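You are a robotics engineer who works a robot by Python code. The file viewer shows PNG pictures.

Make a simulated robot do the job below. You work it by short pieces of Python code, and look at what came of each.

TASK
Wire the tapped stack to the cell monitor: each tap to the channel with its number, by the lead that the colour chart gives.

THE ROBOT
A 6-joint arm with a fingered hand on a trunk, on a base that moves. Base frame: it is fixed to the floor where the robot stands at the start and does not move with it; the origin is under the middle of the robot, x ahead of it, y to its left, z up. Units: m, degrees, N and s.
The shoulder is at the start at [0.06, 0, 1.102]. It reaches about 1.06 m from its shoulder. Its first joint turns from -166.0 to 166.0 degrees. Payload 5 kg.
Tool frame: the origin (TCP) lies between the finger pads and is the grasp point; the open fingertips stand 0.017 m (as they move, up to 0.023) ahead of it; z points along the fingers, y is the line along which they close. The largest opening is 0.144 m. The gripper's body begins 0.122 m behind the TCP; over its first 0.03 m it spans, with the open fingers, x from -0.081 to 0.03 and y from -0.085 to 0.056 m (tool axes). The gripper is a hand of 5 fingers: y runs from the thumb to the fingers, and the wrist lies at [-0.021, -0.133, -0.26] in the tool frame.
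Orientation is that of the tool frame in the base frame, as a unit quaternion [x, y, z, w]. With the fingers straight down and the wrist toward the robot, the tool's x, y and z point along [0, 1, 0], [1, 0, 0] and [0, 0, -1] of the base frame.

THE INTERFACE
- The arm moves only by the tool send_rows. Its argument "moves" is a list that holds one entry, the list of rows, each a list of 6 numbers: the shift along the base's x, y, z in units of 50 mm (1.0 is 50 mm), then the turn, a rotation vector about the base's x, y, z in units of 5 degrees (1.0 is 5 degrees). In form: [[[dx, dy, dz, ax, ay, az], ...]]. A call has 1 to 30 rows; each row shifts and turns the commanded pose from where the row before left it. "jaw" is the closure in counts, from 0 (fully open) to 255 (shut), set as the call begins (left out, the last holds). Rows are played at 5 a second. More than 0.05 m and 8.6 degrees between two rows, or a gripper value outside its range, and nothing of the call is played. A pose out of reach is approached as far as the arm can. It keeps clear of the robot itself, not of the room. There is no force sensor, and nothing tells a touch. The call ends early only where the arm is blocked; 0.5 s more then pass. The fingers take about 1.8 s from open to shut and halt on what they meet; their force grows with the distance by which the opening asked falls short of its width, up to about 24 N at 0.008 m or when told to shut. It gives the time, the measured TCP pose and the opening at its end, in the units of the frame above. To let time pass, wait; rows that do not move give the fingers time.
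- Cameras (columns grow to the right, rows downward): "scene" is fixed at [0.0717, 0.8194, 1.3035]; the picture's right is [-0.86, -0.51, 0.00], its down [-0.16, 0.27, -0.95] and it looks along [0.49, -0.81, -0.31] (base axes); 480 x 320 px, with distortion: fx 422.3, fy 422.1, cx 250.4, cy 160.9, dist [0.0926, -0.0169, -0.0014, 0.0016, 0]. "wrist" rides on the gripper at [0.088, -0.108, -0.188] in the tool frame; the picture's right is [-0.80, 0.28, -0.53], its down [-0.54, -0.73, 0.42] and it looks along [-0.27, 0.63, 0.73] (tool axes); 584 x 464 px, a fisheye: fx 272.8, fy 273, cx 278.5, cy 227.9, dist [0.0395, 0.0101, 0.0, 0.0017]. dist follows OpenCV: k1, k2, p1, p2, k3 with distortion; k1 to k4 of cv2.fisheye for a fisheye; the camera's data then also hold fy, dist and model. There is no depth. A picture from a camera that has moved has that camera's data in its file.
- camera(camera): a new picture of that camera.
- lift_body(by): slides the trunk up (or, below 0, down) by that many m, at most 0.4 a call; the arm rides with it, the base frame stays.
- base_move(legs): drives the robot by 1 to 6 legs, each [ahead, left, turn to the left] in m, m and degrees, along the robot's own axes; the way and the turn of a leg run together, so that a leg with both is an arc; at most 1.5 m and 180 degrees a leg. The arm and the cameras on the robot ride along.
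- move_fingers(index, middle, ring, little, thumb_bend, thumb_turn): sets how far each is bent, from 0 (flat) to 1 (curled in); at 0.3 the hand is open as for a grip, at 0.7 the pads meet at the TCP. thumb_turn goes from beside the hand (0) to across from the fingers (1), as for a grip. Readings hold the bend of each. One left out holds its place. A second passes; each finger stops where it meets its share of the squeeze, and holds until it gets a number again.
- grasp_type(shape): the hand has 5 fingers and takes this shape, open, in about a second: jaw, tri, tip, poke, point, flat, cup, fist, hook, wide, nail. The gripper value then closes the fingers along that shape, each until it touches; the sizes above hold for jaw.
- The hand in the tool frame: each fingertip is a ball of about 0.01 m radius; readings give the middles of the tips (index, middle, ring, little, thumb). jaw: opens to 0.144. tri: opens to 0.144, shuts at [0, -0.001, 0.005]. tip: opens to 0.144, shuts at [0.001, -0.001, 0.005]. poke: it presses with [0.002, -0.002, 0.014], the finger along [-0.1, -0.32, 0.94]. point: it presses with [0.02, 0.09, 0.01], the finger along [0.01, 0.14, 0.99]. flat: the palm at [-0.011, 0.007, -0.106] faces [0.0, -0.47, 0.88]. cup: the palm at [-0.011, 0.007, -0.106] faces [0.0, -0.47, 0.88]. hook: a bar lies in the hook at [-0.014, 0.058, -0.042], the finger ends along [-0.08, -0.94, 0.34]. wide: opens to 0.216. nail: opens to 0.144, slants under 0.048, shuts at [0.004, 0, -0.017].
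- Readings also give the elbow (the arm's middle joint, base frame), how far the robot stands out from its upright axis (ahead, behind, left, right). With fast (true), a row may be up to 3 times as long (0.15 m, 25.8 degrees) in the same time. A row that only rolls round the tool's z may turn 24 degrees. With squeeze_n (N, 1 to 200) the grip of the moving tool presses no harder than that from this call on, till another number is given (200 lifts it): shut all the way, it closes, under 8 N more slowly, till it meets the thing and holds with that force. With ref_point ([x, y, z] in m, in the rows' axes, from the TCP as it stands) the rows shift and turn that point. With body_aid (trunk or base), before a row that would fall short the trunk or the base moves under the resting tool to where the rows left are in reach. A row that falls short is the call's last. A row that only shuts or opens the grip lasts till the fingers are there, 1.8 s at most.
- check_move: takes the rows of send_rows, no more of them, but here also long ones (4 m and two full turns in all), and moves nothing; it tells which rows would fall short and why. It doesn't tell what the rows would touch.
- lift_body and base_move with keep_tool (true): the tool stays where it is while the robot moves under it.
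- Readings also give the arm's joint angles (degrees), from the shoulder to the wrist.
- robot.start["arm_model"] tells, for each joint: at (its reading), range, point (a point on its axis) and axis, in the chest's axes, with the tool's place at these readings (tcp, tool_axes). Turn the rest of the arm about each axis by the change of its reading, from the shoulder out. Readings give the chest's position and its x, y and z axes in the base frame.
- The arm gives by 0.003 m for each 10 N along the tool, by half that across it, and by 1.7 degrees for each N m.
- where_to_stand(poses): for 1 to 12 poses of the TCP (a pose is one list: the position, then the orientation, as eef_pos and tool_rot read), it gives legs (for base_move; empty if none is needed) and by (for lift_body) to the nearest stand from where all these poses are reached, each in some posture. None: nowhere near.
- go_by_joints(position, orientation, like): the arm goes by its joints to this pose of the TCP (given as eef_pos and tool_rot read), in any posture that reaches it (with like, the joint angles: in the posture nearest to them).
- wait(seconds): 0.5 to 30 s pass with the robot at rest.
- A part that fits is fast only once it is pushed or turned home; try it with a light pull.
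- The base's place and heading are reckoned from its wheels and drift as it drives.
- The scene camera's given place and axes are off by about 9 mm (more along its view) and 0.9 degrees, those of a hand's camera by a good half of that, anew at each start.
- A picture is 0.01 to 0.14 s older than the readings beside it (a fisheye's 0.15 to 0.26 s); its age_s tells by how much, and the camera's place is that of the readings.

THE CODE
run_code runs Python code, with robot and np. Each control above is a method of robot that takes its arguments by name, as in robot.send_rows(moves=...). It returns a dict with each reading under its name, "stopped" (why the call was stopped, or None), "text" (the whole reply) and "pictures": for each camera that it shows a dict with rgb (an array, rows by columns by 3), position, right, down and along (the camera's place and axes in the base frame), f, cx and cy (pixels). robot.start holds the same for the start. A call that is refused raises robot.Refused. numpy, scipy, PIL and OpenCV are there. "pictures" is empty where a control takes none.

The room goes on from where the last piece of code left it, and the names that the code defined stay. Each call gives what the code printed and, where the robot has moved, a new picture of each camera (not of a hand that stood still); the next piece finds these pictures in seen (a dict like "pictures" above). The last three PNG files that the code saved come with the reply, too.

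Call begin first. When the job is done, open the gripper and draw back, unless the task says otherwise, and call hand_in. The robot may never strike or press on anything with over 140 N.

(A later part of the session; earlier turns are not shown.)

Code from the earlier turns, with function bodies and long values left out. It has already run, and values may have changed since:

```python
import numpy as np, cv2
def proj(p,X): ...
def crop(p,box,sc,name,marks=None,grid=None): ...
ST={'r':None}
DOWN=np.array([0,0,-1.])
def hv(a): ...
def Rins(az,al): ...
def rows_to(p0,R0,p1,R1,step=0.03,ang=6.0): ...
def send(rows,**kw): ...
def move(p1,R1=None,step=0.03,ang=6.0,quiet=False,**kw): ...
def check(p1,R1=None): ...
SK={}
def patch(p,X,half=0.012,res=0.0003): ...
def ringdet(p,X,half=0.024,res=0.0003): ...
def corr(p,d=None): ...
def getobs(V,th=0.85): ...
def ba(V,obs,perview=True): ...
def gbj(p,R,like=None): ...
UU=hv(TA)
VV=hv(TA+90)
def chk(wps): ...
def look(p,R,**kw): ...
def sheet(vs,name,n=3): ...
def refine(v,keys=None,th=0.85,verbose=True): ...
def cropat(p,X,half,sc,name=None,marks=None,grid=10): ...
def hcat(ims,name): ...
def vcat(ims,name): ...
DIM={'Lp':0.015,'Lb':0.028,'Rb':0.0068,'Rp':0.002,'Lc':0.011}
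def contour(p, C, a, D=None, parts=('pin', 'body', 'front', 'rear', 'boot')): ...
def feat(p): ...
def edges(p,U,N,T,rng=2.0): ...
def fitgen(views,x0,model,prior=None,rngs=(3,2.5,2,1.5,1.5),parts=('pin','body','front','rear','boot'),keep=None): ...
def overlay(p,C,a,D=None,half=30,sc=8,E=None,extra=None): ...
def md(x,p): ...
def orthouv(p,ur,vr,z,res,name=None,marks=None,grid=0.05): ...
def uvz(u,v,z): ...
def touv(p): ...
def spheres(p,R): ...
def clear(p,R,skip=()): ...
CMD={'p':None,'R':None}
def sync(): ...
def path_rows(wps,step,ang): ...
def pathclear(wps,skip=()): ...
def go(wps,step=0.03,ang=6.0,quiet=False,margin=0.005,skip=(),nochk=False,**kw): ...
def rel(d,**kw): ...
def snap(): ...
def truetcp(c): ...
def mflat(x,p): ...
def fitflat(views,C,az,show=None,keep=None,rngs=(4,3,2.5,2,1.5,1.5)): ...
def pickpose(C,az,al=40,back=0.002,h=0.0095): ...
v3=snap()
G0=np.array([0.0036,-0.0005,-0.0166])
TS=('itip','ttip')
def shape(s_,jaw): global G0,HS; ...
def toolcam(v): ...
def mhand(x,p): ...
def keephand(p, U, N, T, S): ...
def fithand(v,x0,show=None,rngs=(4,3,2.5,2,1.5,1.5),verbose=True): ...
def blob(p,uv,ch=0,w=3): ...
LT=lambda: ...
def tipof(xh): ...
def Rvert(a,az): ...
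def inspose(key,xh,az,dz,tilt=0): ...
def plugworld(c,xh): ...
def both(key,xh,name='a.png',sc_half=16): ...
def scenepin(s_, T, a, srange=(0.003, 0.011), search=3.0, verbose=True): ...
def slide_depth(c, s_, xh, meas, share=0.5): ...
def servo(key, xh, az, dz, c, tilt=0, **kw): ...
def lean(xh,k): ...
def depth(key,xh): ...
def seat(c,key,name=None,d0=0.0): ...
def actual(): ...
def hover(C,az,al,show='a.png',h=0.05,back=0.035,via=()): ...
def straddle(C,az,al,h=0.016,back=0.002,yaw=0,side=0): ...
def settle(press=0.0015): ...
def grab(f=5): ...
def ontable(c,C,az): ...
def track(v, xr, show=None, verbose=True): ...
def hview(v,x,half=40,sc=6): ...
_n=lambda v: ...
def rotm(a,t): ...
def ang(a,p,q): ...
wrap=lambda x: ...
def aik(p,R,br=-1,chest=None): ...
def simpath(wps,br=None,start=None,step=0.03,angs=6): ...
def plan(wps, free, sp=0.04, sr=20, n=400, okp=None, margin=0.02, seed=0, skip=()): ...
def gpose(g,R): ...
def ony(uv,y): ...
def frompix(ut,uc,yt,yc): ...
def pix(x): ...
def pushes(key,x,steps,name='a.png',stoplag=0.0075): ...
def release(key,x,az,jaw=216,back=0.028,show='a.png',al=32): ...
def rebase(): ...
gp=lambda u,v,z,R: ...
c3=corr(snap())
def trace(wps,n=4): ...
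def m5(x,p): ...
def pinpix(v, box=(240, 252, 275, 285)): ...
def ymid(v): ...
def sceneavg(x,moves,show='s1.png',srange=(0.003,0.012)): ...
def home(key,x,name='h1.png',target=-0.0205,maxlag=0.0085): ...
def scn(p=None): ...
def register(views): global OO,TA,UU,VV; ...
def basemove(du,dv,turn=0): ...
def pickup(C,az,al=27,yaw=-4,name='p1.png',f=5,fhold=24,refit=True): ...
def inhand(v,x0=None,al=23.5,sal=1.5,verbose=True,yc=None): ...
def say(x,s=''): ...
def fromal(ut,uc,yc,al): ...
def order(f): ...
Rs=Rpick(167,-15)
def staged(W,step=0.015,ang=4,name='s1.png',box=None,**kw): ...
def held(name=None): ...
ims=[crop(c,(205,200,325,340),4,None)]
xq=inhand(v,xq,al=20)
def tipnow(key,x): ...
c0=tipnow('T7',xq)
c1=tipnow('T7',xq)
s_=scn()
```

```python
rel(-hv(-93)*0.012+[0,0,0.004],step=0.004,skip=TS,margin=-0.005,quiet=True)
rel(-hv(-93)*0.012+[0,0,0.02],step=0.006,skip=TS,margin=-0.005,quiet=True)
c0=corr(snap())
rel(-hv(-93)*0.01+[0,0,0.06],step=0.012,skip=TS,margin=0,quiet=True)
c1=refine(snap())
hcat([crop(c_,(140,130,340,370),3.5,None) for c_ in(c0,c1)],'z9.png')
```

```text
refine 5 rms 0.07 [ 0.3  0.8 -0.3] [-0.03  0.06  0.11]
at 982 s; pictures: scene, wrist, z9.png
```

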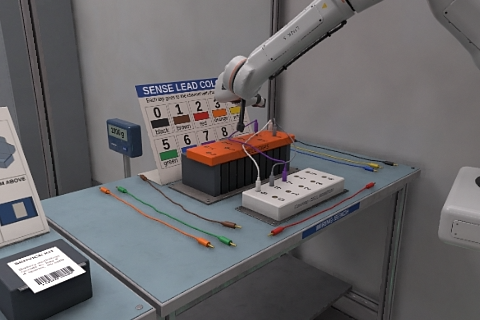

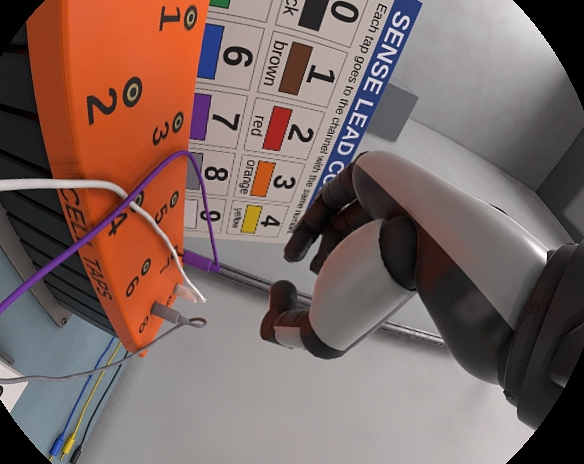

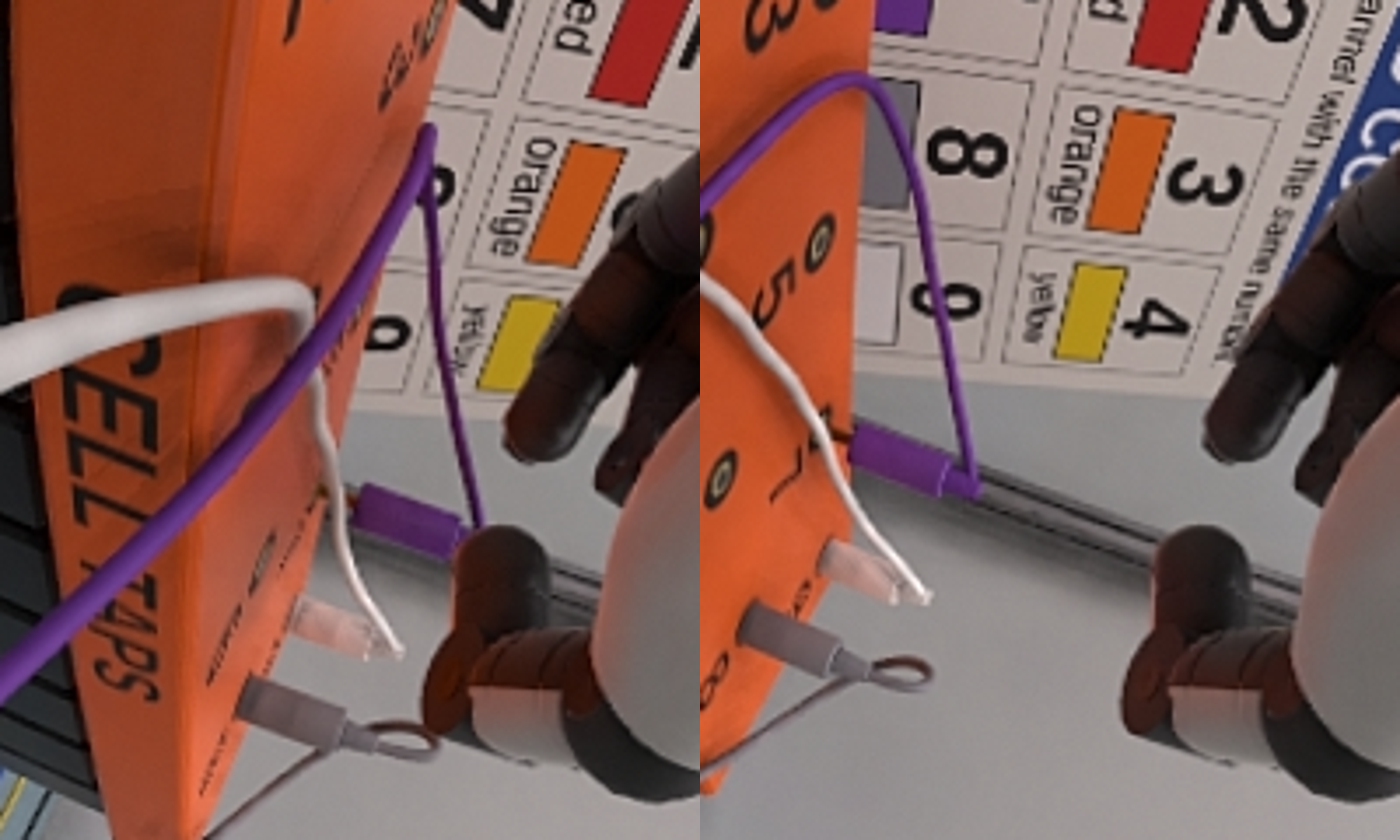

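```python
W=[gpose(uvz(0.72,-0.08,1.12),Rins(-55,22)),gpose(uvz(0.68,-0.06,1.13),Rins(-10,28)),gpose(uvz(0.70,-0.03,1.13),Rins(-13,75))]
go(W,step=0.025,ang=6)
v1=snap(); c1=refine(v1)
go([gpose(uvz(0.76,-0.03,1.13),Rins(-13,75))])
v2=snap(); c2=refine(v2)
hcat([orthouv(c_,(0.55,0.87),(-0.27,0.1),0.978,0.00045,None,grid=0.05) for c_ in (c1,c2)],'o3.png')
```

```text
t 987.3 uvz [ 0.7094 -0.0239  1.1174] err [2.9 5.  2.5] deg 0.3 q [  10.2   28.3   79.3 -117.6  -74.4   91.7] w 0.0217 clr (0.1005, 'cover', 'itip')
refine 12 rms 0.07 [-0.8  0.  -0.2] [-0.13 -0.03  0.04]
t 988.9 uvz [ 0.7702 -0.0256  1.1166] err [3.3 3.2 1.7] deg 0.3 q [  10.6   39.7   61.5 -117.2  -80.8   98.3] w 0.0217 clr (0.1287, 'chart3', 'lpip')
refine 10 rms 0.07 [-0.  -0.3 -0.8] [-0.02  0.    0.06]
at 989 s; pictures: scene, wrist, o3.png
```

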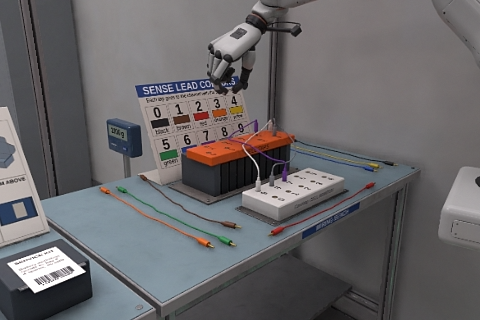

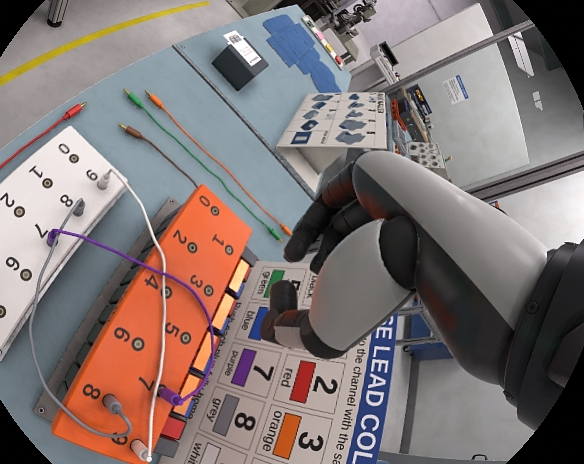

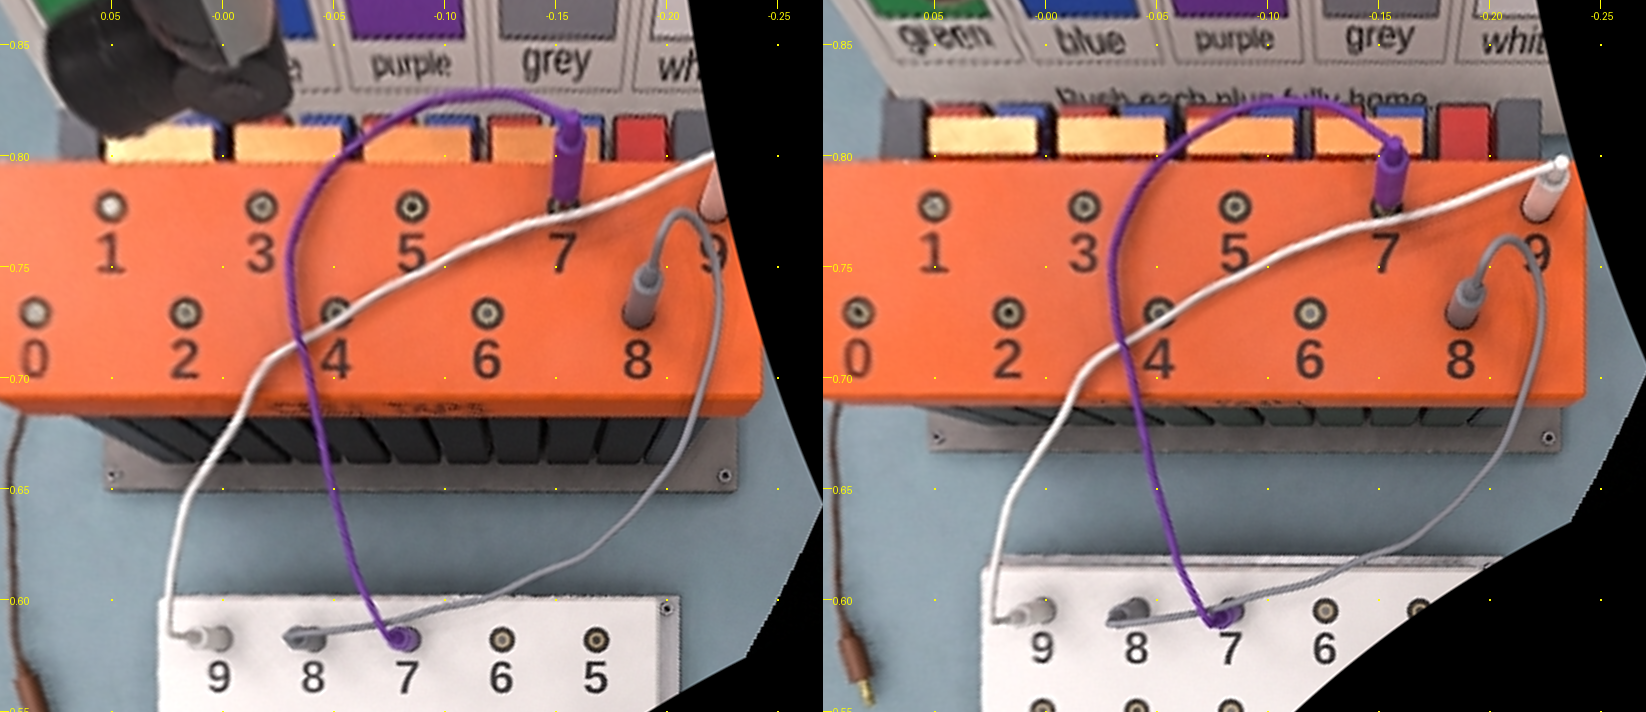

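```python
go([gpose(uvz(0.83,-0.06,1.13),Rins(-13,90))])
v3=snap(); c3=refine(v3)
ims=[]
for c_ in (c1,c2,c3):
    print(np.round(touv(c_['position']),3))
    ims.append(orthouv(c_,(0.74,0.81),(-0.19,-0.115),0.978,0.00014,None,grid=0.01))
hcat(ims,'o4.png')
```

```text
Traceback (most recent call last):
  File "code147", line 1, in <module>
    go([gpose(uvz(0.83,-0.06,1.13),Rins(-13,90))])
    ~~^^^^^^^^^^^^^^^^^^^^^^^^^^^^^^^^^^^^^^^^^^^^
RuntimeError: would fall short: row 1 (row 1: the arm is stretched; short by 0.033 m and 7.0 degrees; no clear posture reaches the last pose from here; it does with the base 0.2 m ahead and 0.0 to the left; it does with the tool turned by [-7.0, -29.0, 0.0] degrees about the base axes; with body_aid the robot looks for a place from which the rows are in reach)
at 989 s; pictures: scene, wrist
```

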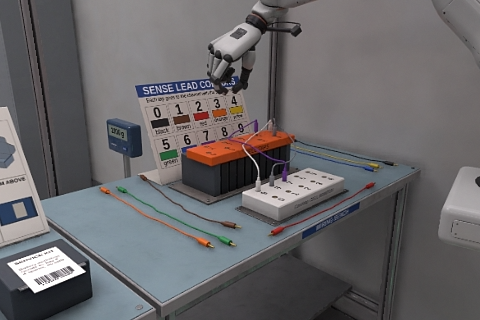

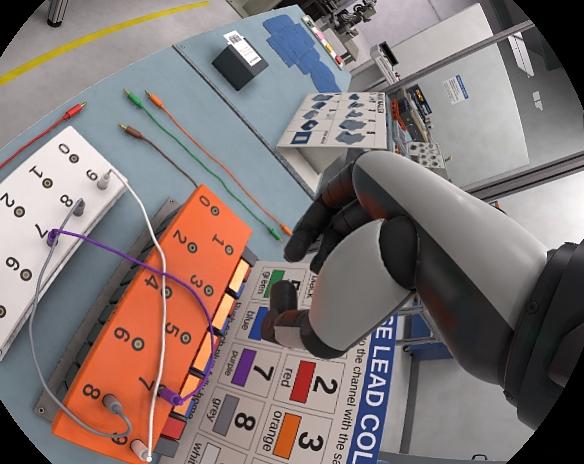

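```python
print(G0,DIM)
im1=seat(c1,'T7',d0=0.010); im2=seat(c2,'T7',d0=0.010)
ims=[orthouv(c_,(0.74,0.81),(-0.19,-0.115),0.978,0.00014,None,grid=0.01) for c_ in (c1,c2)]
print([np.round(touv(c_['position']),3) for c_ in (c1,c2)])
hcat(ims+[im2],'o4.png')
```

```text
[ 0.0036 -0.0005 -0.0166] {'Lp': 0.0172, 'Lb': 0.0275, 'Rb': 0.006, 'Rp': 0.002, 'Lc': 0.011}
T7 gap mm 11.9 res 0.18
T7 gap mm 19.8 res 0.16
[array([ 0.573, -0.141,  1.281]), array([ 0.634, -0.142,  1.281])]
at 989 s; pictures: o4.png
```

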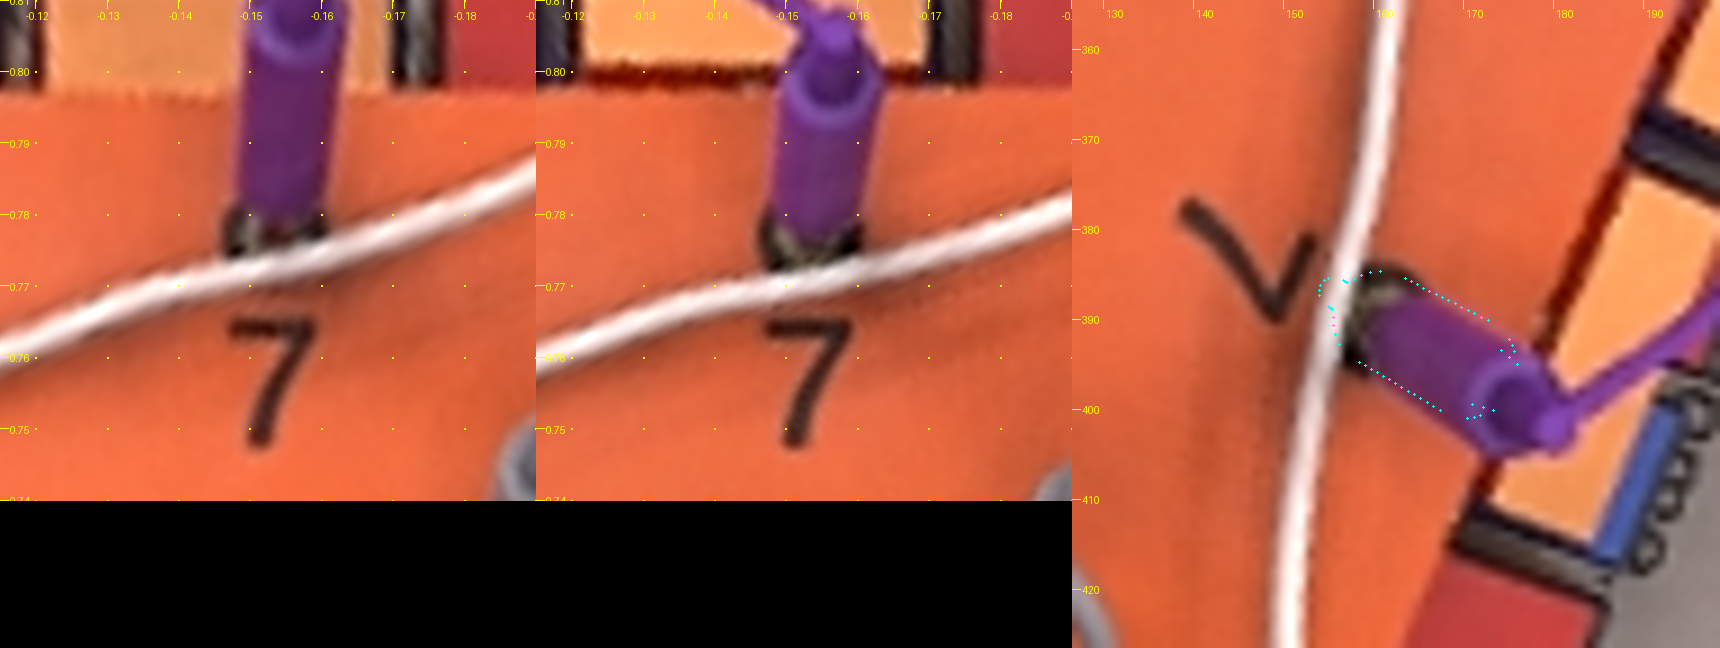

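```python
hR=-90; R=Rins(hR,30); gT=SK['T7']+[0,0,0.0265]-hv(hR)*0.002
W=[gpose(uvz(0.69,-0.05,1.13),Rins(-10,30)),gpose(uvz(0.72,-0.08,1.12),Rins(-55,24)),gpose(gT-hv(hR)*0.03+[0,0,0.045],R),gpose(gT-hv(hR)*0.03+[0,0,0.004],R)]
go(W,step=0.025,ang=6,skip=TS,jaw=214)
c=refine(snap()); seat(c,'T7','g1.png',d0=0.0105)
tp,tR=truetcp(c); print(np.round((touv(tp+tR@G0)-touv(SK['T7']))*1000,1))
```

```text
t 994.7 uvz [ 0.7737 -0.1325  1.0036] err [1.4 4.8 0.3] deg 0.2 q [ -10.4   40.9   93.   103.6  -60.7 -106.1] w 0.0229 clr (0.0229, 'cover', 'idip')
refine 5 rms 0.05 [-0.4  0.2 -1.2] [-0.06  0.1   0.1 ]
T7 gap mm 11.2 res 0.17
[-6.9 36.1 31.7]
at 995 s; pictures: scene, wrist, g1.png
```

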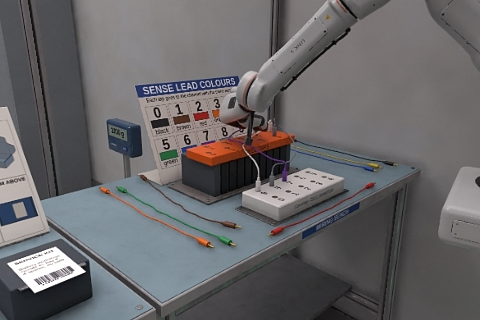

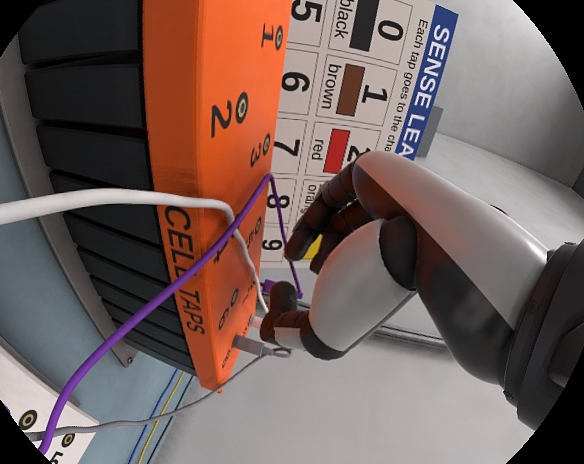

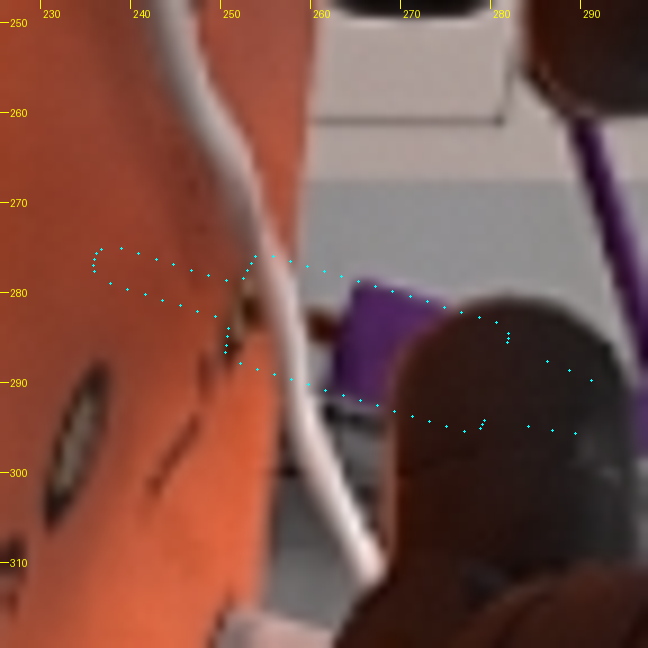

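```python
def gservo(g,R,c,**kw):
    tp,tR=truetcp(c); p=np.array(g)-R@G0
    return go([(p+(CMD['p']-tp),R@tR.T@CMD['R'])],**kw)
gT2=gT+R[:,1]*0.002
gservo(gT2-hv(hR)*0.012,R,c,step=0.005,skip=TS,margin=0); c=refine(snap())
gservo(gT2,R,c,step=0.004,skip=TS,margin=0); v=snap(); c=refine(v)
tp,tR=truetcp(c); Ct_=tR.T@(SK['T7']+[0,0,0.0112+0.01375]-tp); at=tR.T@DOWN
xr=np.r_[Ct_,np.arctan2(at[2],at[0]),np.arcsin(at[1])]; say(xr)
hview(v,xr,sc=8).save('g2.png')
```

```text
t 996.6 uvz [ 0.7807 -0.1552  1.001 ] err [2.6 3.9 2.8] deg 0.3 q [  -8.1   40.8   93.7  100.7  -58.6 -105.8] w 0.0229 clr (0.0186, 'cover', 'tip_j')
refine 4 rms 0.05 [-0.1  0.1 -0.6] [-0.07  0.19  0.03]
t 998.0 uvz [ 0.7821 -0.166   0.998 ] err [1.8 4.3 1.7] deg 0.4 q [  -7.    40.9   94.    99.4  -57.8 -105.5] w 0.0229 clr (0.0167, 'cover', 'tip_j')
refine 4 rms 0.02 [ 0.2 -0.2 -0.8] [-0.09  0.02 -0.  ]
plug C [  3.2  -2.7 -13.7] alpha 30.1 yaw -0.1 tip [29.9 -2.7  1.8] r -9.8 px [[251.2, 263.4], [286.1, 273.5]]
at 999 s; pictures: scene, wrist, g2.png
```

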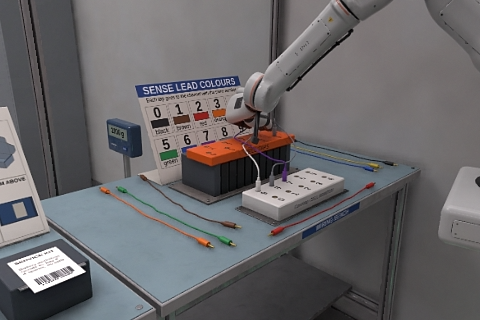

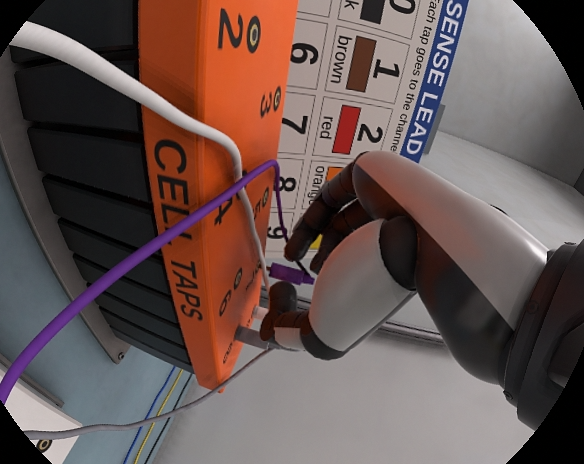

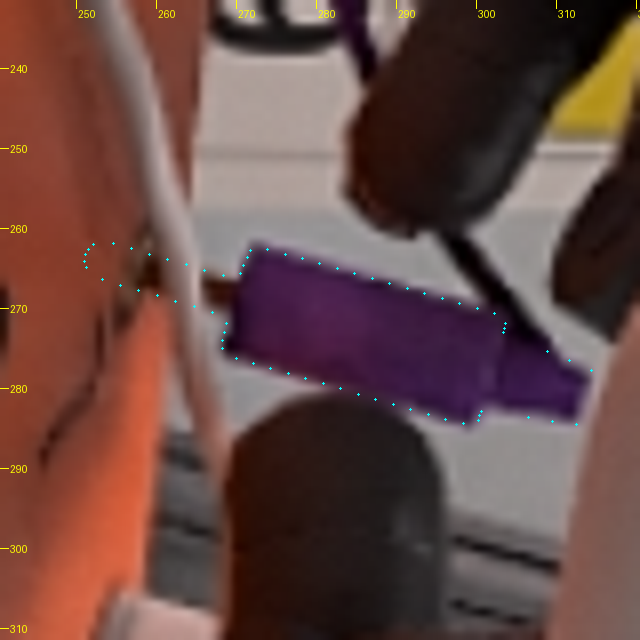

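```python
c=grab(5); send([[0]*6]*2,jaw=255,squeeze_n=24); print(ST['r']['gripper_width'])
z=pushes('T7',xr,[.003,.003],'q4.png',stoplag=0.008)
```

```text
closed 0.0058 [0.0055, 0.0111, -0.0162] [0.0032, -0.0175, -0.0176]
0.0035
cmd [ -1.   -5.2 -11.6] read [ 0.5  0.9 -7.7] cam [ 0.5  0.6 -6.3] 0.0032
cmd [ -1.   -5.2 -14.6] read [ 0.4  1.3 -9. ] cam [ 1.3 -0.3 -8.9] 0.0032
at 1004 s; pictures: scene, wrist, q4.png
```

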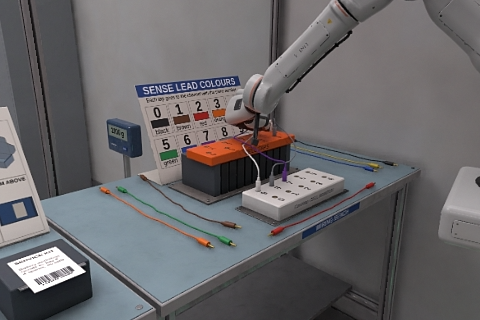

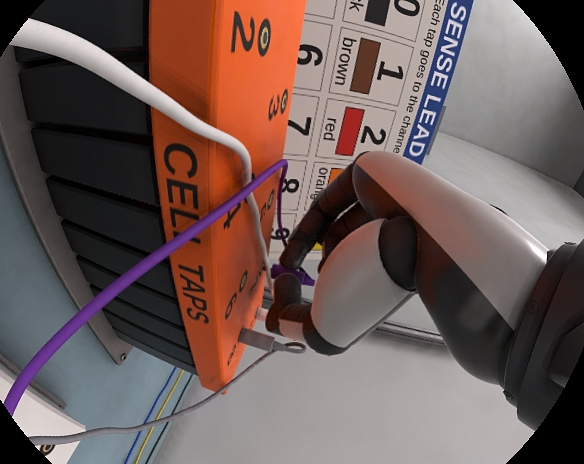

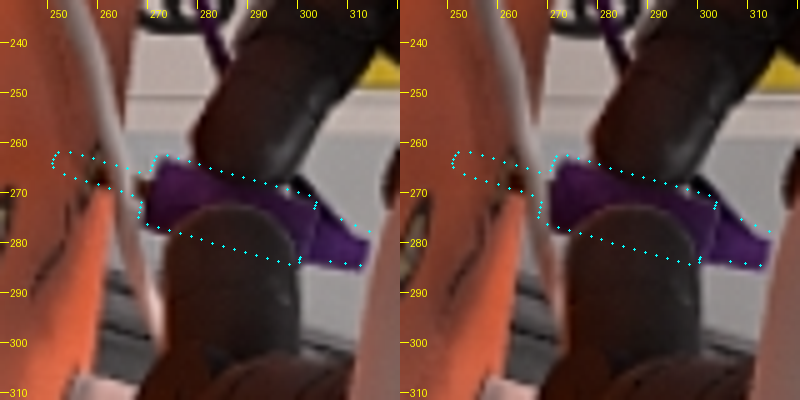

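```python
z=pushes('T7',xr,[.0025,.0025,.0025,.0025],'q5.png',stoplag=0.0095)
```

```text
cmd [ -1.   -5.2 -17.1] read [  0.4   0.9 -12.5] cam [  0.3   1.  -11.5] 0.0031
cmd [ -1.   -5.2 -19.6] read [  0.6   1.1 -13. ] cam [  1.4   0.5 -11.5] 0.0032
cmd [ -1.   -5.2 -22.1] read [  0.9   1.9 -13.2] cam [  1.1   1.6 -14. ] 0.0032
cmd [ -1.   -5.2 -24.6] read [  0.2   2.3 -14.6] cam [  0.9   1.3 -14.1] 0.0034
at 1009 s; pictures: scene, wrist, q5.png
```

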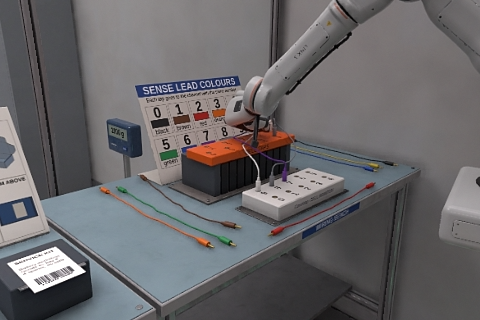

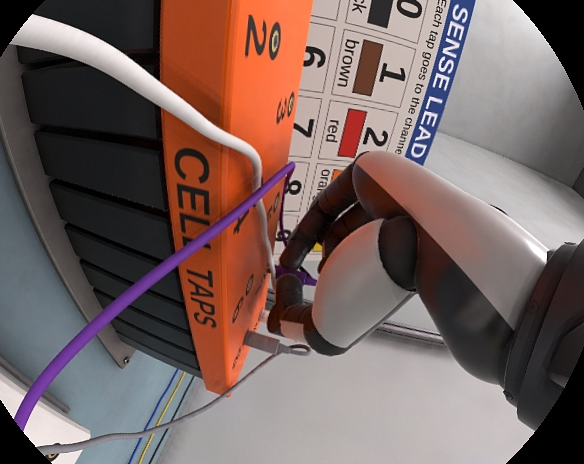

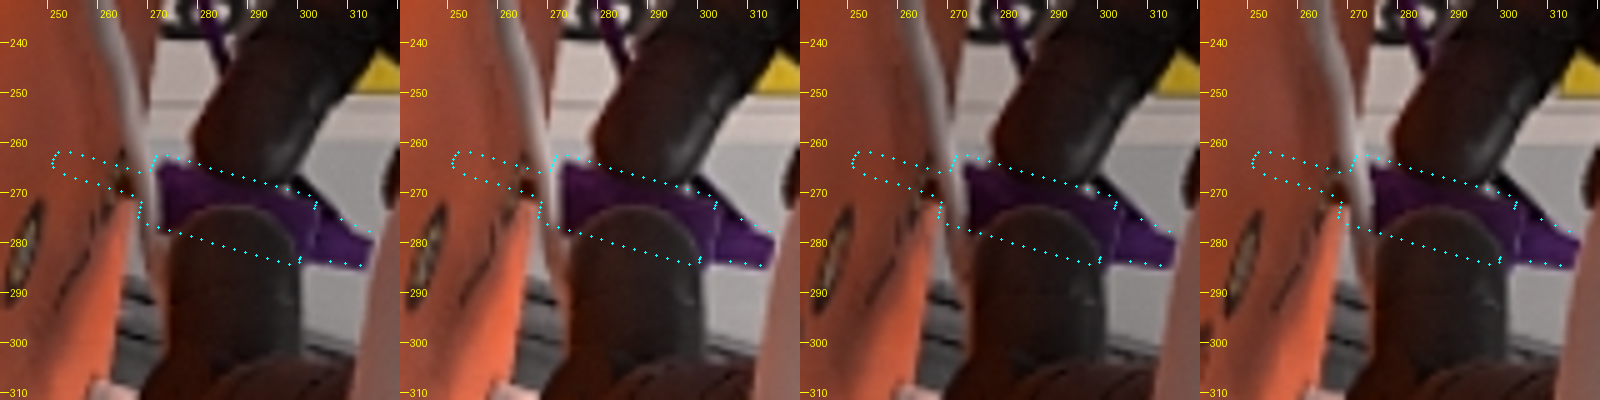

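```python
z=pushes('T7',xr,[.002,.002],'q6.png',stoplag=0.0125)
```

```text
cmd [ -1.   -5.2 -26.6] read [  0.7   2.6 -14.9] cam [  1.8   1.5 -14.8] 0.0038
cmd [ -1.   -5.2 -28.6] read [  0.8   2.2 -15.7] cam [  1.5   1.  -15.9] 0.0038
at 1011 s; pictures: scene, wrist, q6.png
```

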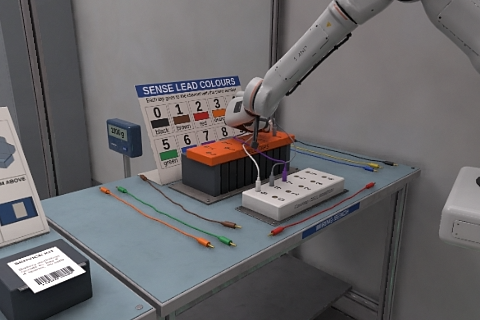

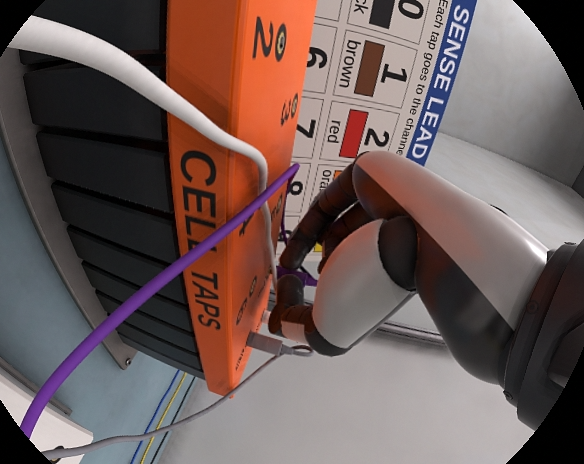

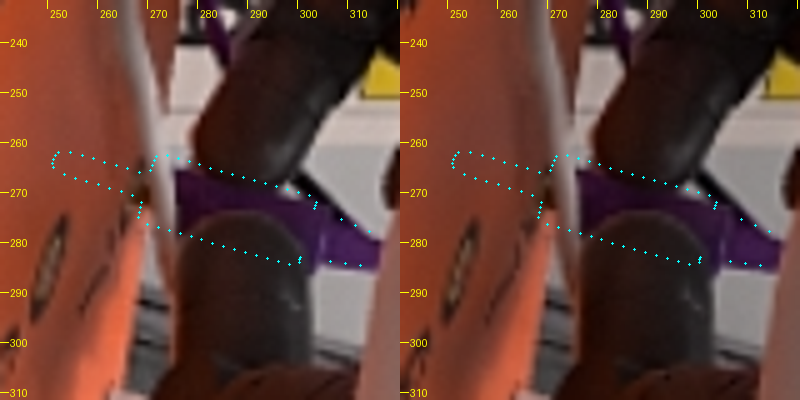

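```python
rel([0,0,0.008]+VV*0.002,step=0.003,skip=TS,nochk=True,margin=-0.02,quiet=True); c0=tipnow('T7',xr)
send([[0]*6]*2,jaw=216); c1=tipnow('T7',xr)
rel([0,0,0.006],skip=TS,nochk=True,margin=-0.015,quiet=True)
rel(-hv(hR)*0.012+[0,0,0.012],step=0.006,skip=TS,margin=-0.01,quiet=True)
c=refine(snap())
hcat([hview(c0,xr),hview(c1,xr),seat(c,'T7',d0=0.004)],'r3.png')
```

```text
cam [  0.4   0.7 -15.9] read [  0.8   2.8 -15.3]
cam [ -0.    1.8 -17.4] read [  0.2   2.4 -18.6]
refine 4 rms 0.03 [ 0.3  0.7 -2.3] [-0.07  0.14  0.  ]
T7 gap mm 4.5 res 0.14
at 1017 s; pictures: scene, wrist, r3.png
```

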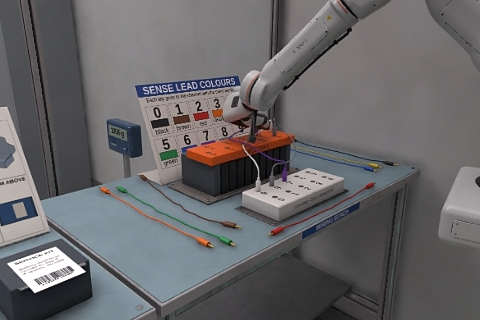

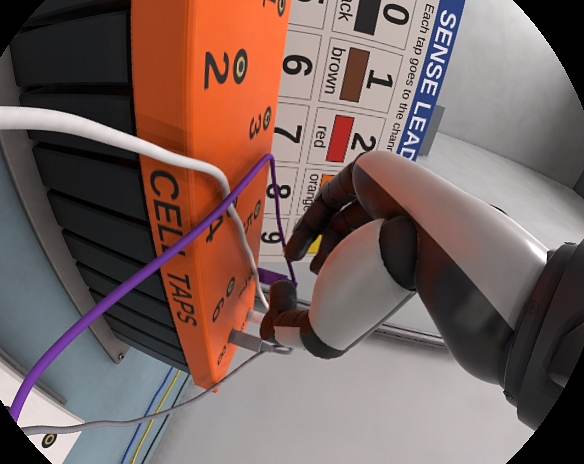

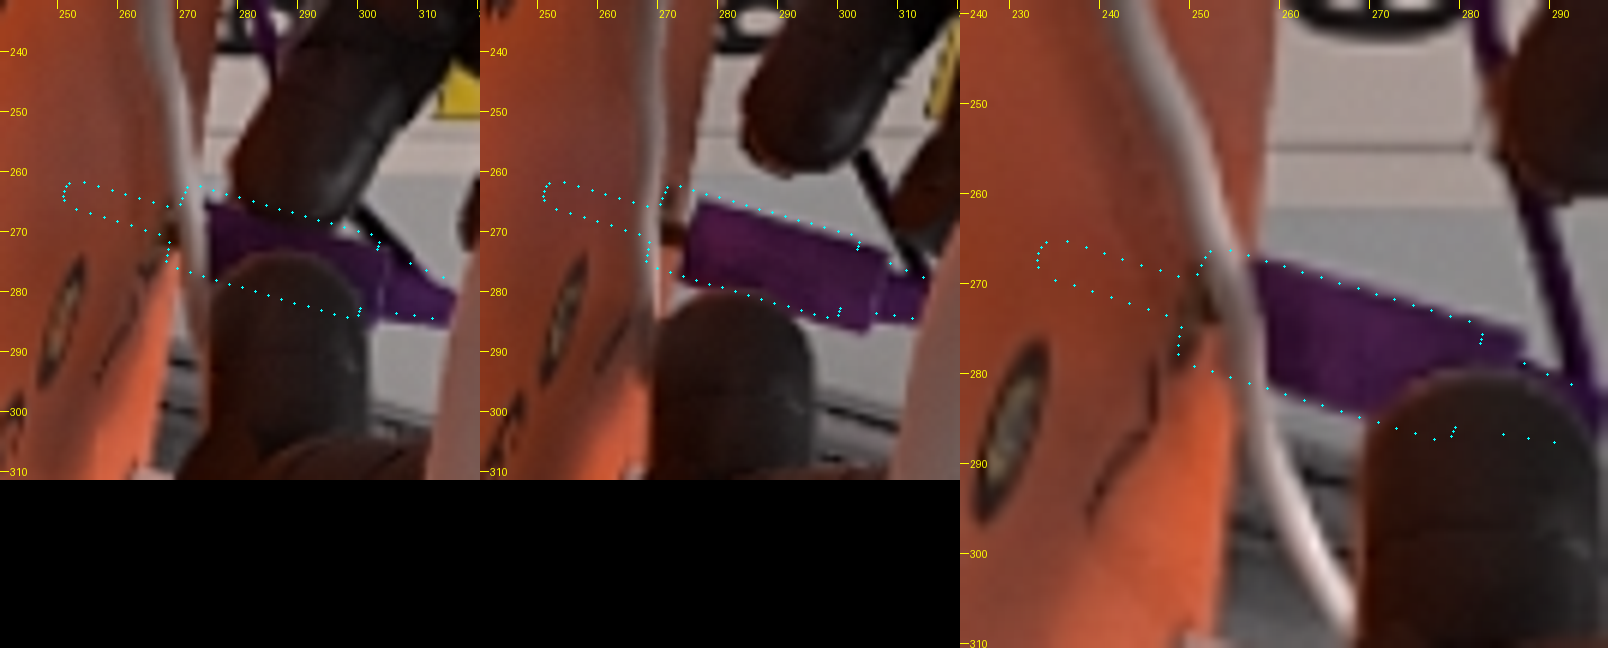

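```python
def offnow():
    v=snap(); c=corr(v); tp,tR=truetcp(c); return (tp+v['tp'])/2-CMD['p'],v,c
def regrip(key,gap,h,al,c,up=0.001,back=0.0,side=0.002):
    R=Rins(h,al); g=SK[key]+[0,0,gap+0.01375+up]-hv(h)*back+R[:,1]*side
    gservo(g-hv(h)*0.008+[0,0,0.002],R,c,step=0.005,skip=TS,margin=0,quiet=True); c=refine(snap(),verbose=False)
    gservo(g,R,c,step=0.003,skip=TS,margin=-0.002,quiet=True); o0,v,c=offnow(); c=refine(v)
    tp,tR=truetcp(c); C=tR.T@(SK[key]+[0,0,gap+0.01375]-tp); at=tR.T@DOWN
    x=np.r_[C,np.arctan2(at[2],at[0]),np.arcsin(at[1])]; say(x); im0=hview(v,x)
    grab(5); send([[0]*6]*2,jaw=255,squeeze_n=24); o1,v,c=offnow()
    print('offset free',np.round(o0*1000,1),'gripped',np.round(o1*1000,1),ST['r']['gripper_width'])
    return x,o0,o1,[im0,hview(v,x)]
xr,o0,o1,ims=regrip('T7',0.0045,-90,28,c); hcat(ims,'g3.png')
```

```text
refine 2 rms 0.01 [-0.1 -0.2 -2.1] [-0.02  0.04  0.  ]
plug C [  3.9  -3.5 -15.3] alpha 27.9 yaw -0.0 tip [31.2 -3.5 -0.8] r -12.7 px [[251.0, 262.3], [286.3, 273.3]] 
closed 0.0059 [0.005, 0.0105, -0.0144] [0.0029, -0.0188, -0.0185]
offset free [4.1 4.6 3.7] gripped [4.4 4.4 3.3] 0.0045
at 1024 s; pictures: scene, wrist, g3.png
```

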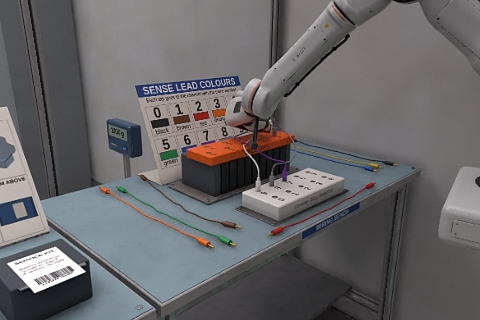

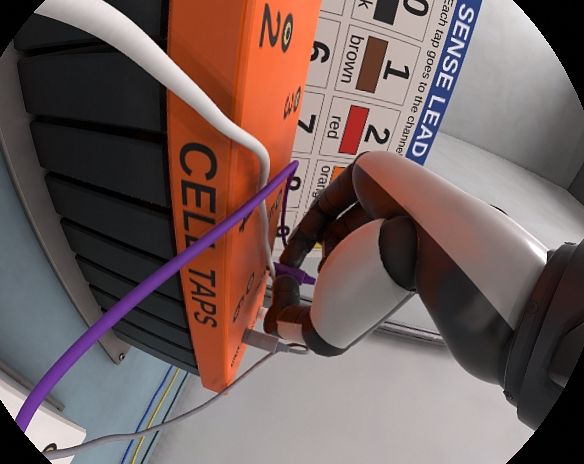

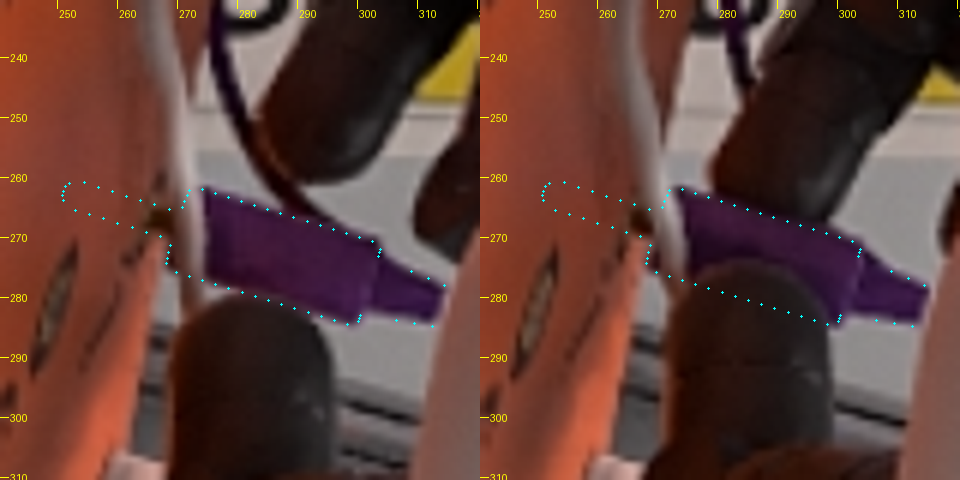

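```python
z=pushes('T7',xr,[.003,.003,.002,.002,.002],'q7.png',stoplag=0.0135)
```

```text
cmd [ -1.9  -5.5 -19.3] read [ -0.    0.3 -14.4] cam [  0.7  -0.2 -13.6] 0.0046
cmd [ -1.9  -5.5 -22.3] read [  0.7  -0.  -14.6] cam [  0.9  -0.7 -15.6] 0.0048
cmd [ -1.9  -5.5 -24.3] read [  1.3   0.3 -15.2] cam [  1.2  -0.7 -15.1] 0.0054
cmd [ -1.9  -5.5 -26.3] read [  2.3  -1.5 -18.5] cam [  1.8  -0.5 -18.8] 0.0054
cmd [ -1.9  -5.5 -28.3] read [  1.1  -0.1 -19.2] cam [  0.3  -1.1 -19.2] 0.0052
at 1030 s; pictures: scene, wrist, q7.png
```

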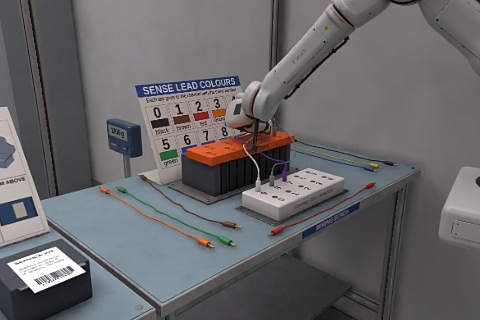

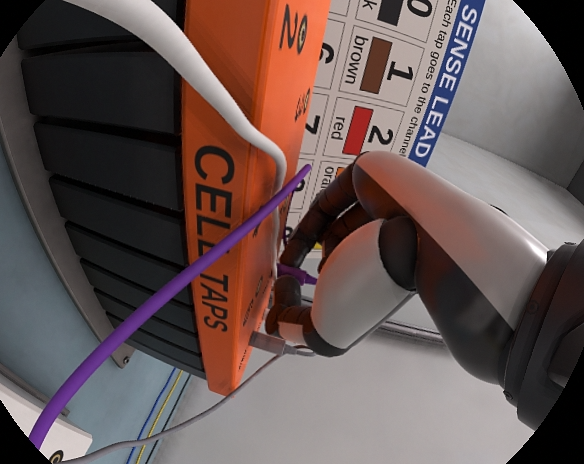

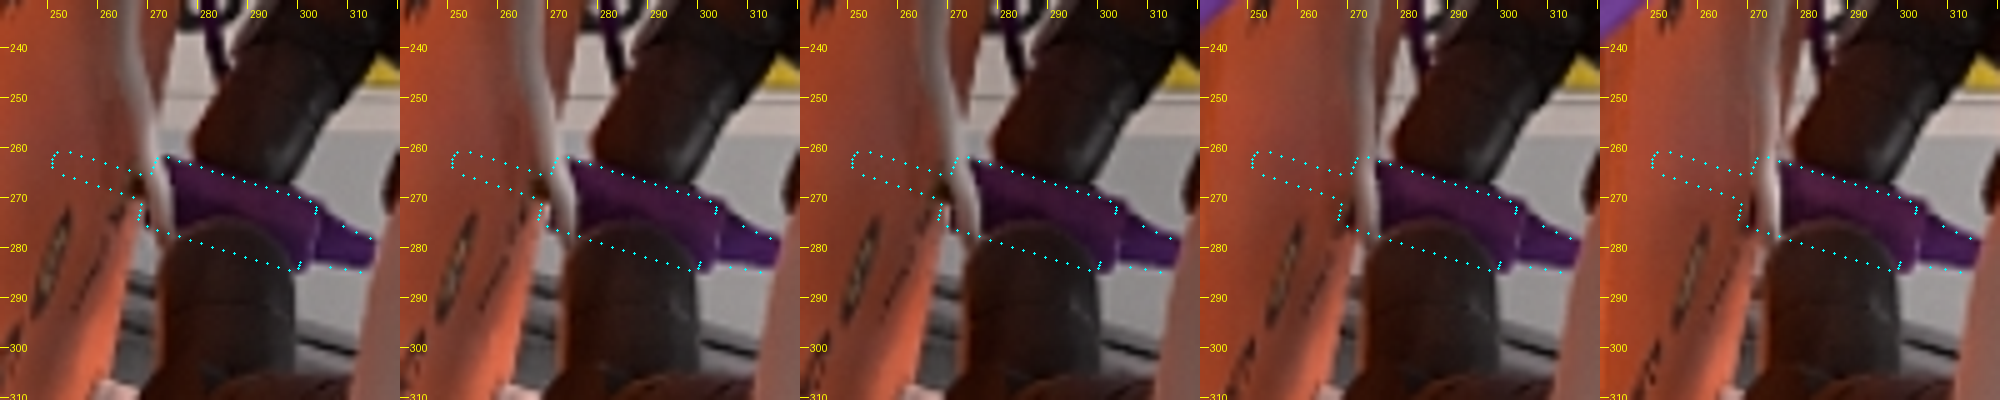

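```python
z=pushes('T7',xr,[.0015],'q8.png',stoplag=0.0135)
def release2(key,x,az,base=0.002,jaw=216,back=0.02,show='r4.png',al=34,up=0.03):
    c0,z,zc=depth(key,x)
    rel([0,0,max(0.001,z-zc-base)],step=0.003,skip=TS,nochk=True,margin=-0.025,quiet=True)
    send([[0]*6]*2,jaw=jaw); c1=corr(snap())
    rel([0,0,0.006],skip=TS,nochk=True,margin=-0.02,quiet=True)
    rel(-hv(az)*back+[0,0,0.01],step=0.008,skip=TS,margin=-0.01,quiet=True)
    g=CMD['p']+CMD['R']@G0
    go([gpose(g-hv(az)*0.005+[0,0,up],Rins(az,al))],step=0.015,skip=TS,margin=0)
    c=refine(snap())
    hcat([hview(c0,x),hview(c1,x),seat(c,key)],show); return c
c=release2('T7',xr,-90,al=30)
```

```text
cmd [ -1.9  -5.5 -29.8] read [  1.5  -0.  -19.6] cam [  0.6  -0.9 -19.6] 0.0053
cmd [ -1.9  -5.5 -29.8] read [  1.5   0.1 -19.6] cam [  0.6  -0.8 -19.6] 0.0053
t 1036.6 uvz [ 0.7778 -0.1443  1.0314] err [2.9 3.4 2.4] deg 0.6 q [  -9.2   38.2   93.2  104.5  -59.7 -110.1] w 0.0221 clr (0.034, 'cover', 'idip')
refine 5 rms 0.06 [-0.7 -0.7 -1.6] [-0.04  0.1   0.13]
T7 gap mm -0.2 res 0.21
at 1037 s; pictures: scene, wrist, q8.png, r4.png
```

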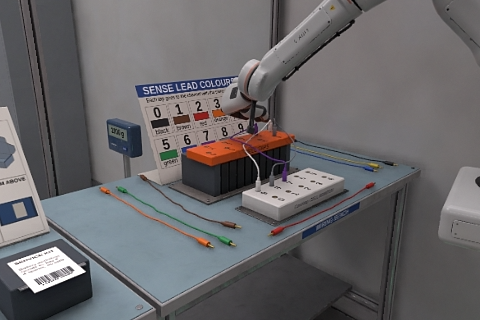

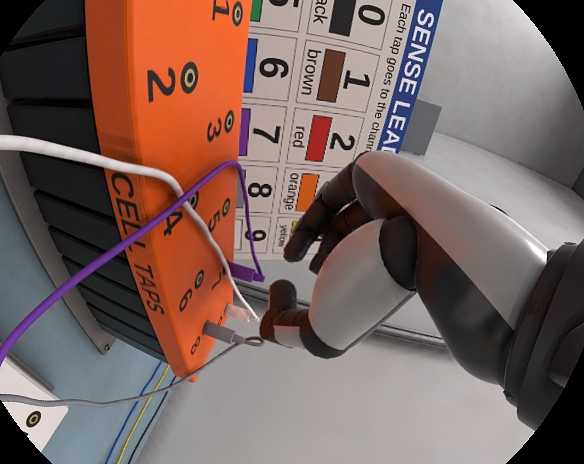

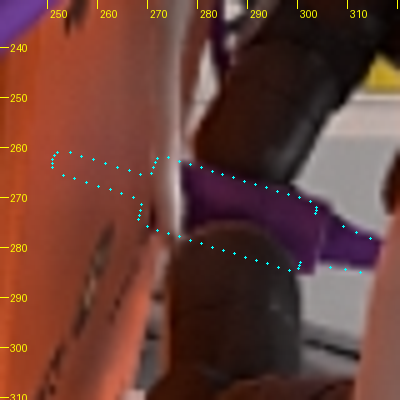

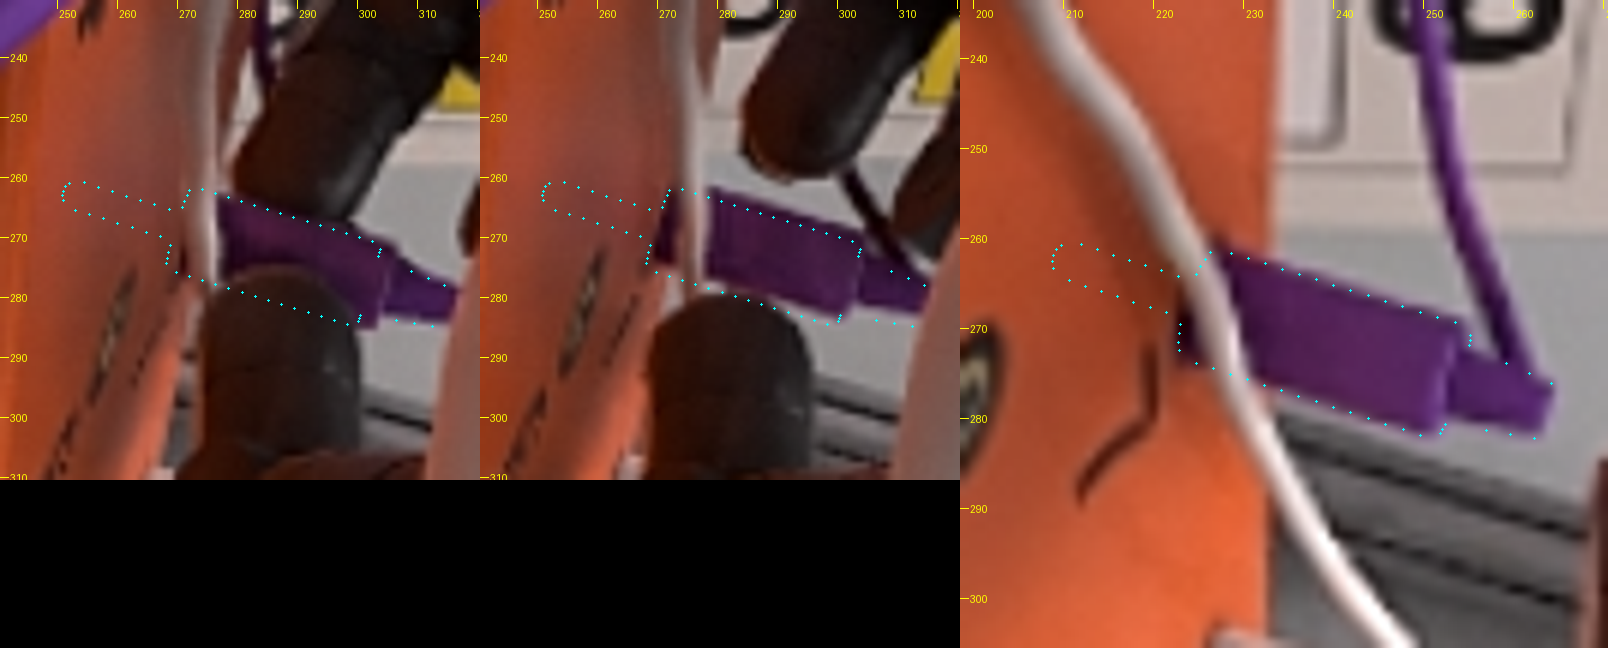

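```python
rel([0,0,0.05]-hv(-90)*0.01,step=0.015,skip=TS,quiet=True)
W=[gpose(uvz(0.72,-0.07,1.12),Rins(-55,22)),gpose(uvz(0.68,-0.02,1.13),Rins(-10,28)),gpose(uvz(0.672,0.09,1.08),Rs)]
go(W,step=0.025,ang=6)
shape('tip',255)
go([gpose(uvz(0.672,0.075,0.96),Rs)],step=0.02,skip=TS,margin=0.003)
ims=[]
for vv,zz in ((-0.04,0.958),(-0.09,0.955),(-0.135,0.952)):
    go([gpose(uvz(0.670,vv,zz),Rs)],step=0.01,skip=TS,margin=0.003)
    ims.append(crop(corr(snap()),(130,130,400,464),2.2,None))
hcat(ims,'z4.png')
```

```text
t 1043.3 uvz [0.6802 0.0942 1.0683] err [1.3 3.5 3.4] deg 0.7 q [  -1.4   29.    85.3 -121.   -59.6   91.4] w 0.0221 clr (0.0932, 'cover', 'itip')
tip 0.0 [0.0026, 0.004, 0.0062] [-0.0008, -0.0096, 0.0039]
t 1052.2 uvz [0.6719 0.0815 0.9685] err [1.9 5.2 3.8] deg 0.5 q [  -0.4   34.1   92.4 -115.1  -50.4   75.4] w 0.0 clr (0.0177, 'cover', 'idip')
t 1055.1 uvz [ 0.6702 -0.0364  0.9645] err [1.5 2.3 1.8] deg 0.3 q [  11.2   32.1   96.5 -112.8  -57.5   67.3] w 0.0 clr (0.018, 'cover', 'idip')
t 1058.8 uvz [ 0.6698 -0.085   0.961 ] err [1.5 3.8 1.3] deg 0.3 q [  16.3   32.5   96.4 -112.7  -61.    64.8] w 0.0 clr (0.0177, 'cover', 'mpip')
t 1062.3 uvz [ 0.6699 -0.1312  0.9576] err [1.3 2.6 0.9] deg 0.3 q [  20.8   33.5   95.3 -112.9  -64.3   63.1] w 0.0 clr (0.0155, 'cover', 'mpip')
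at 1064 s; pictures: scene, wrist, z4.png
```

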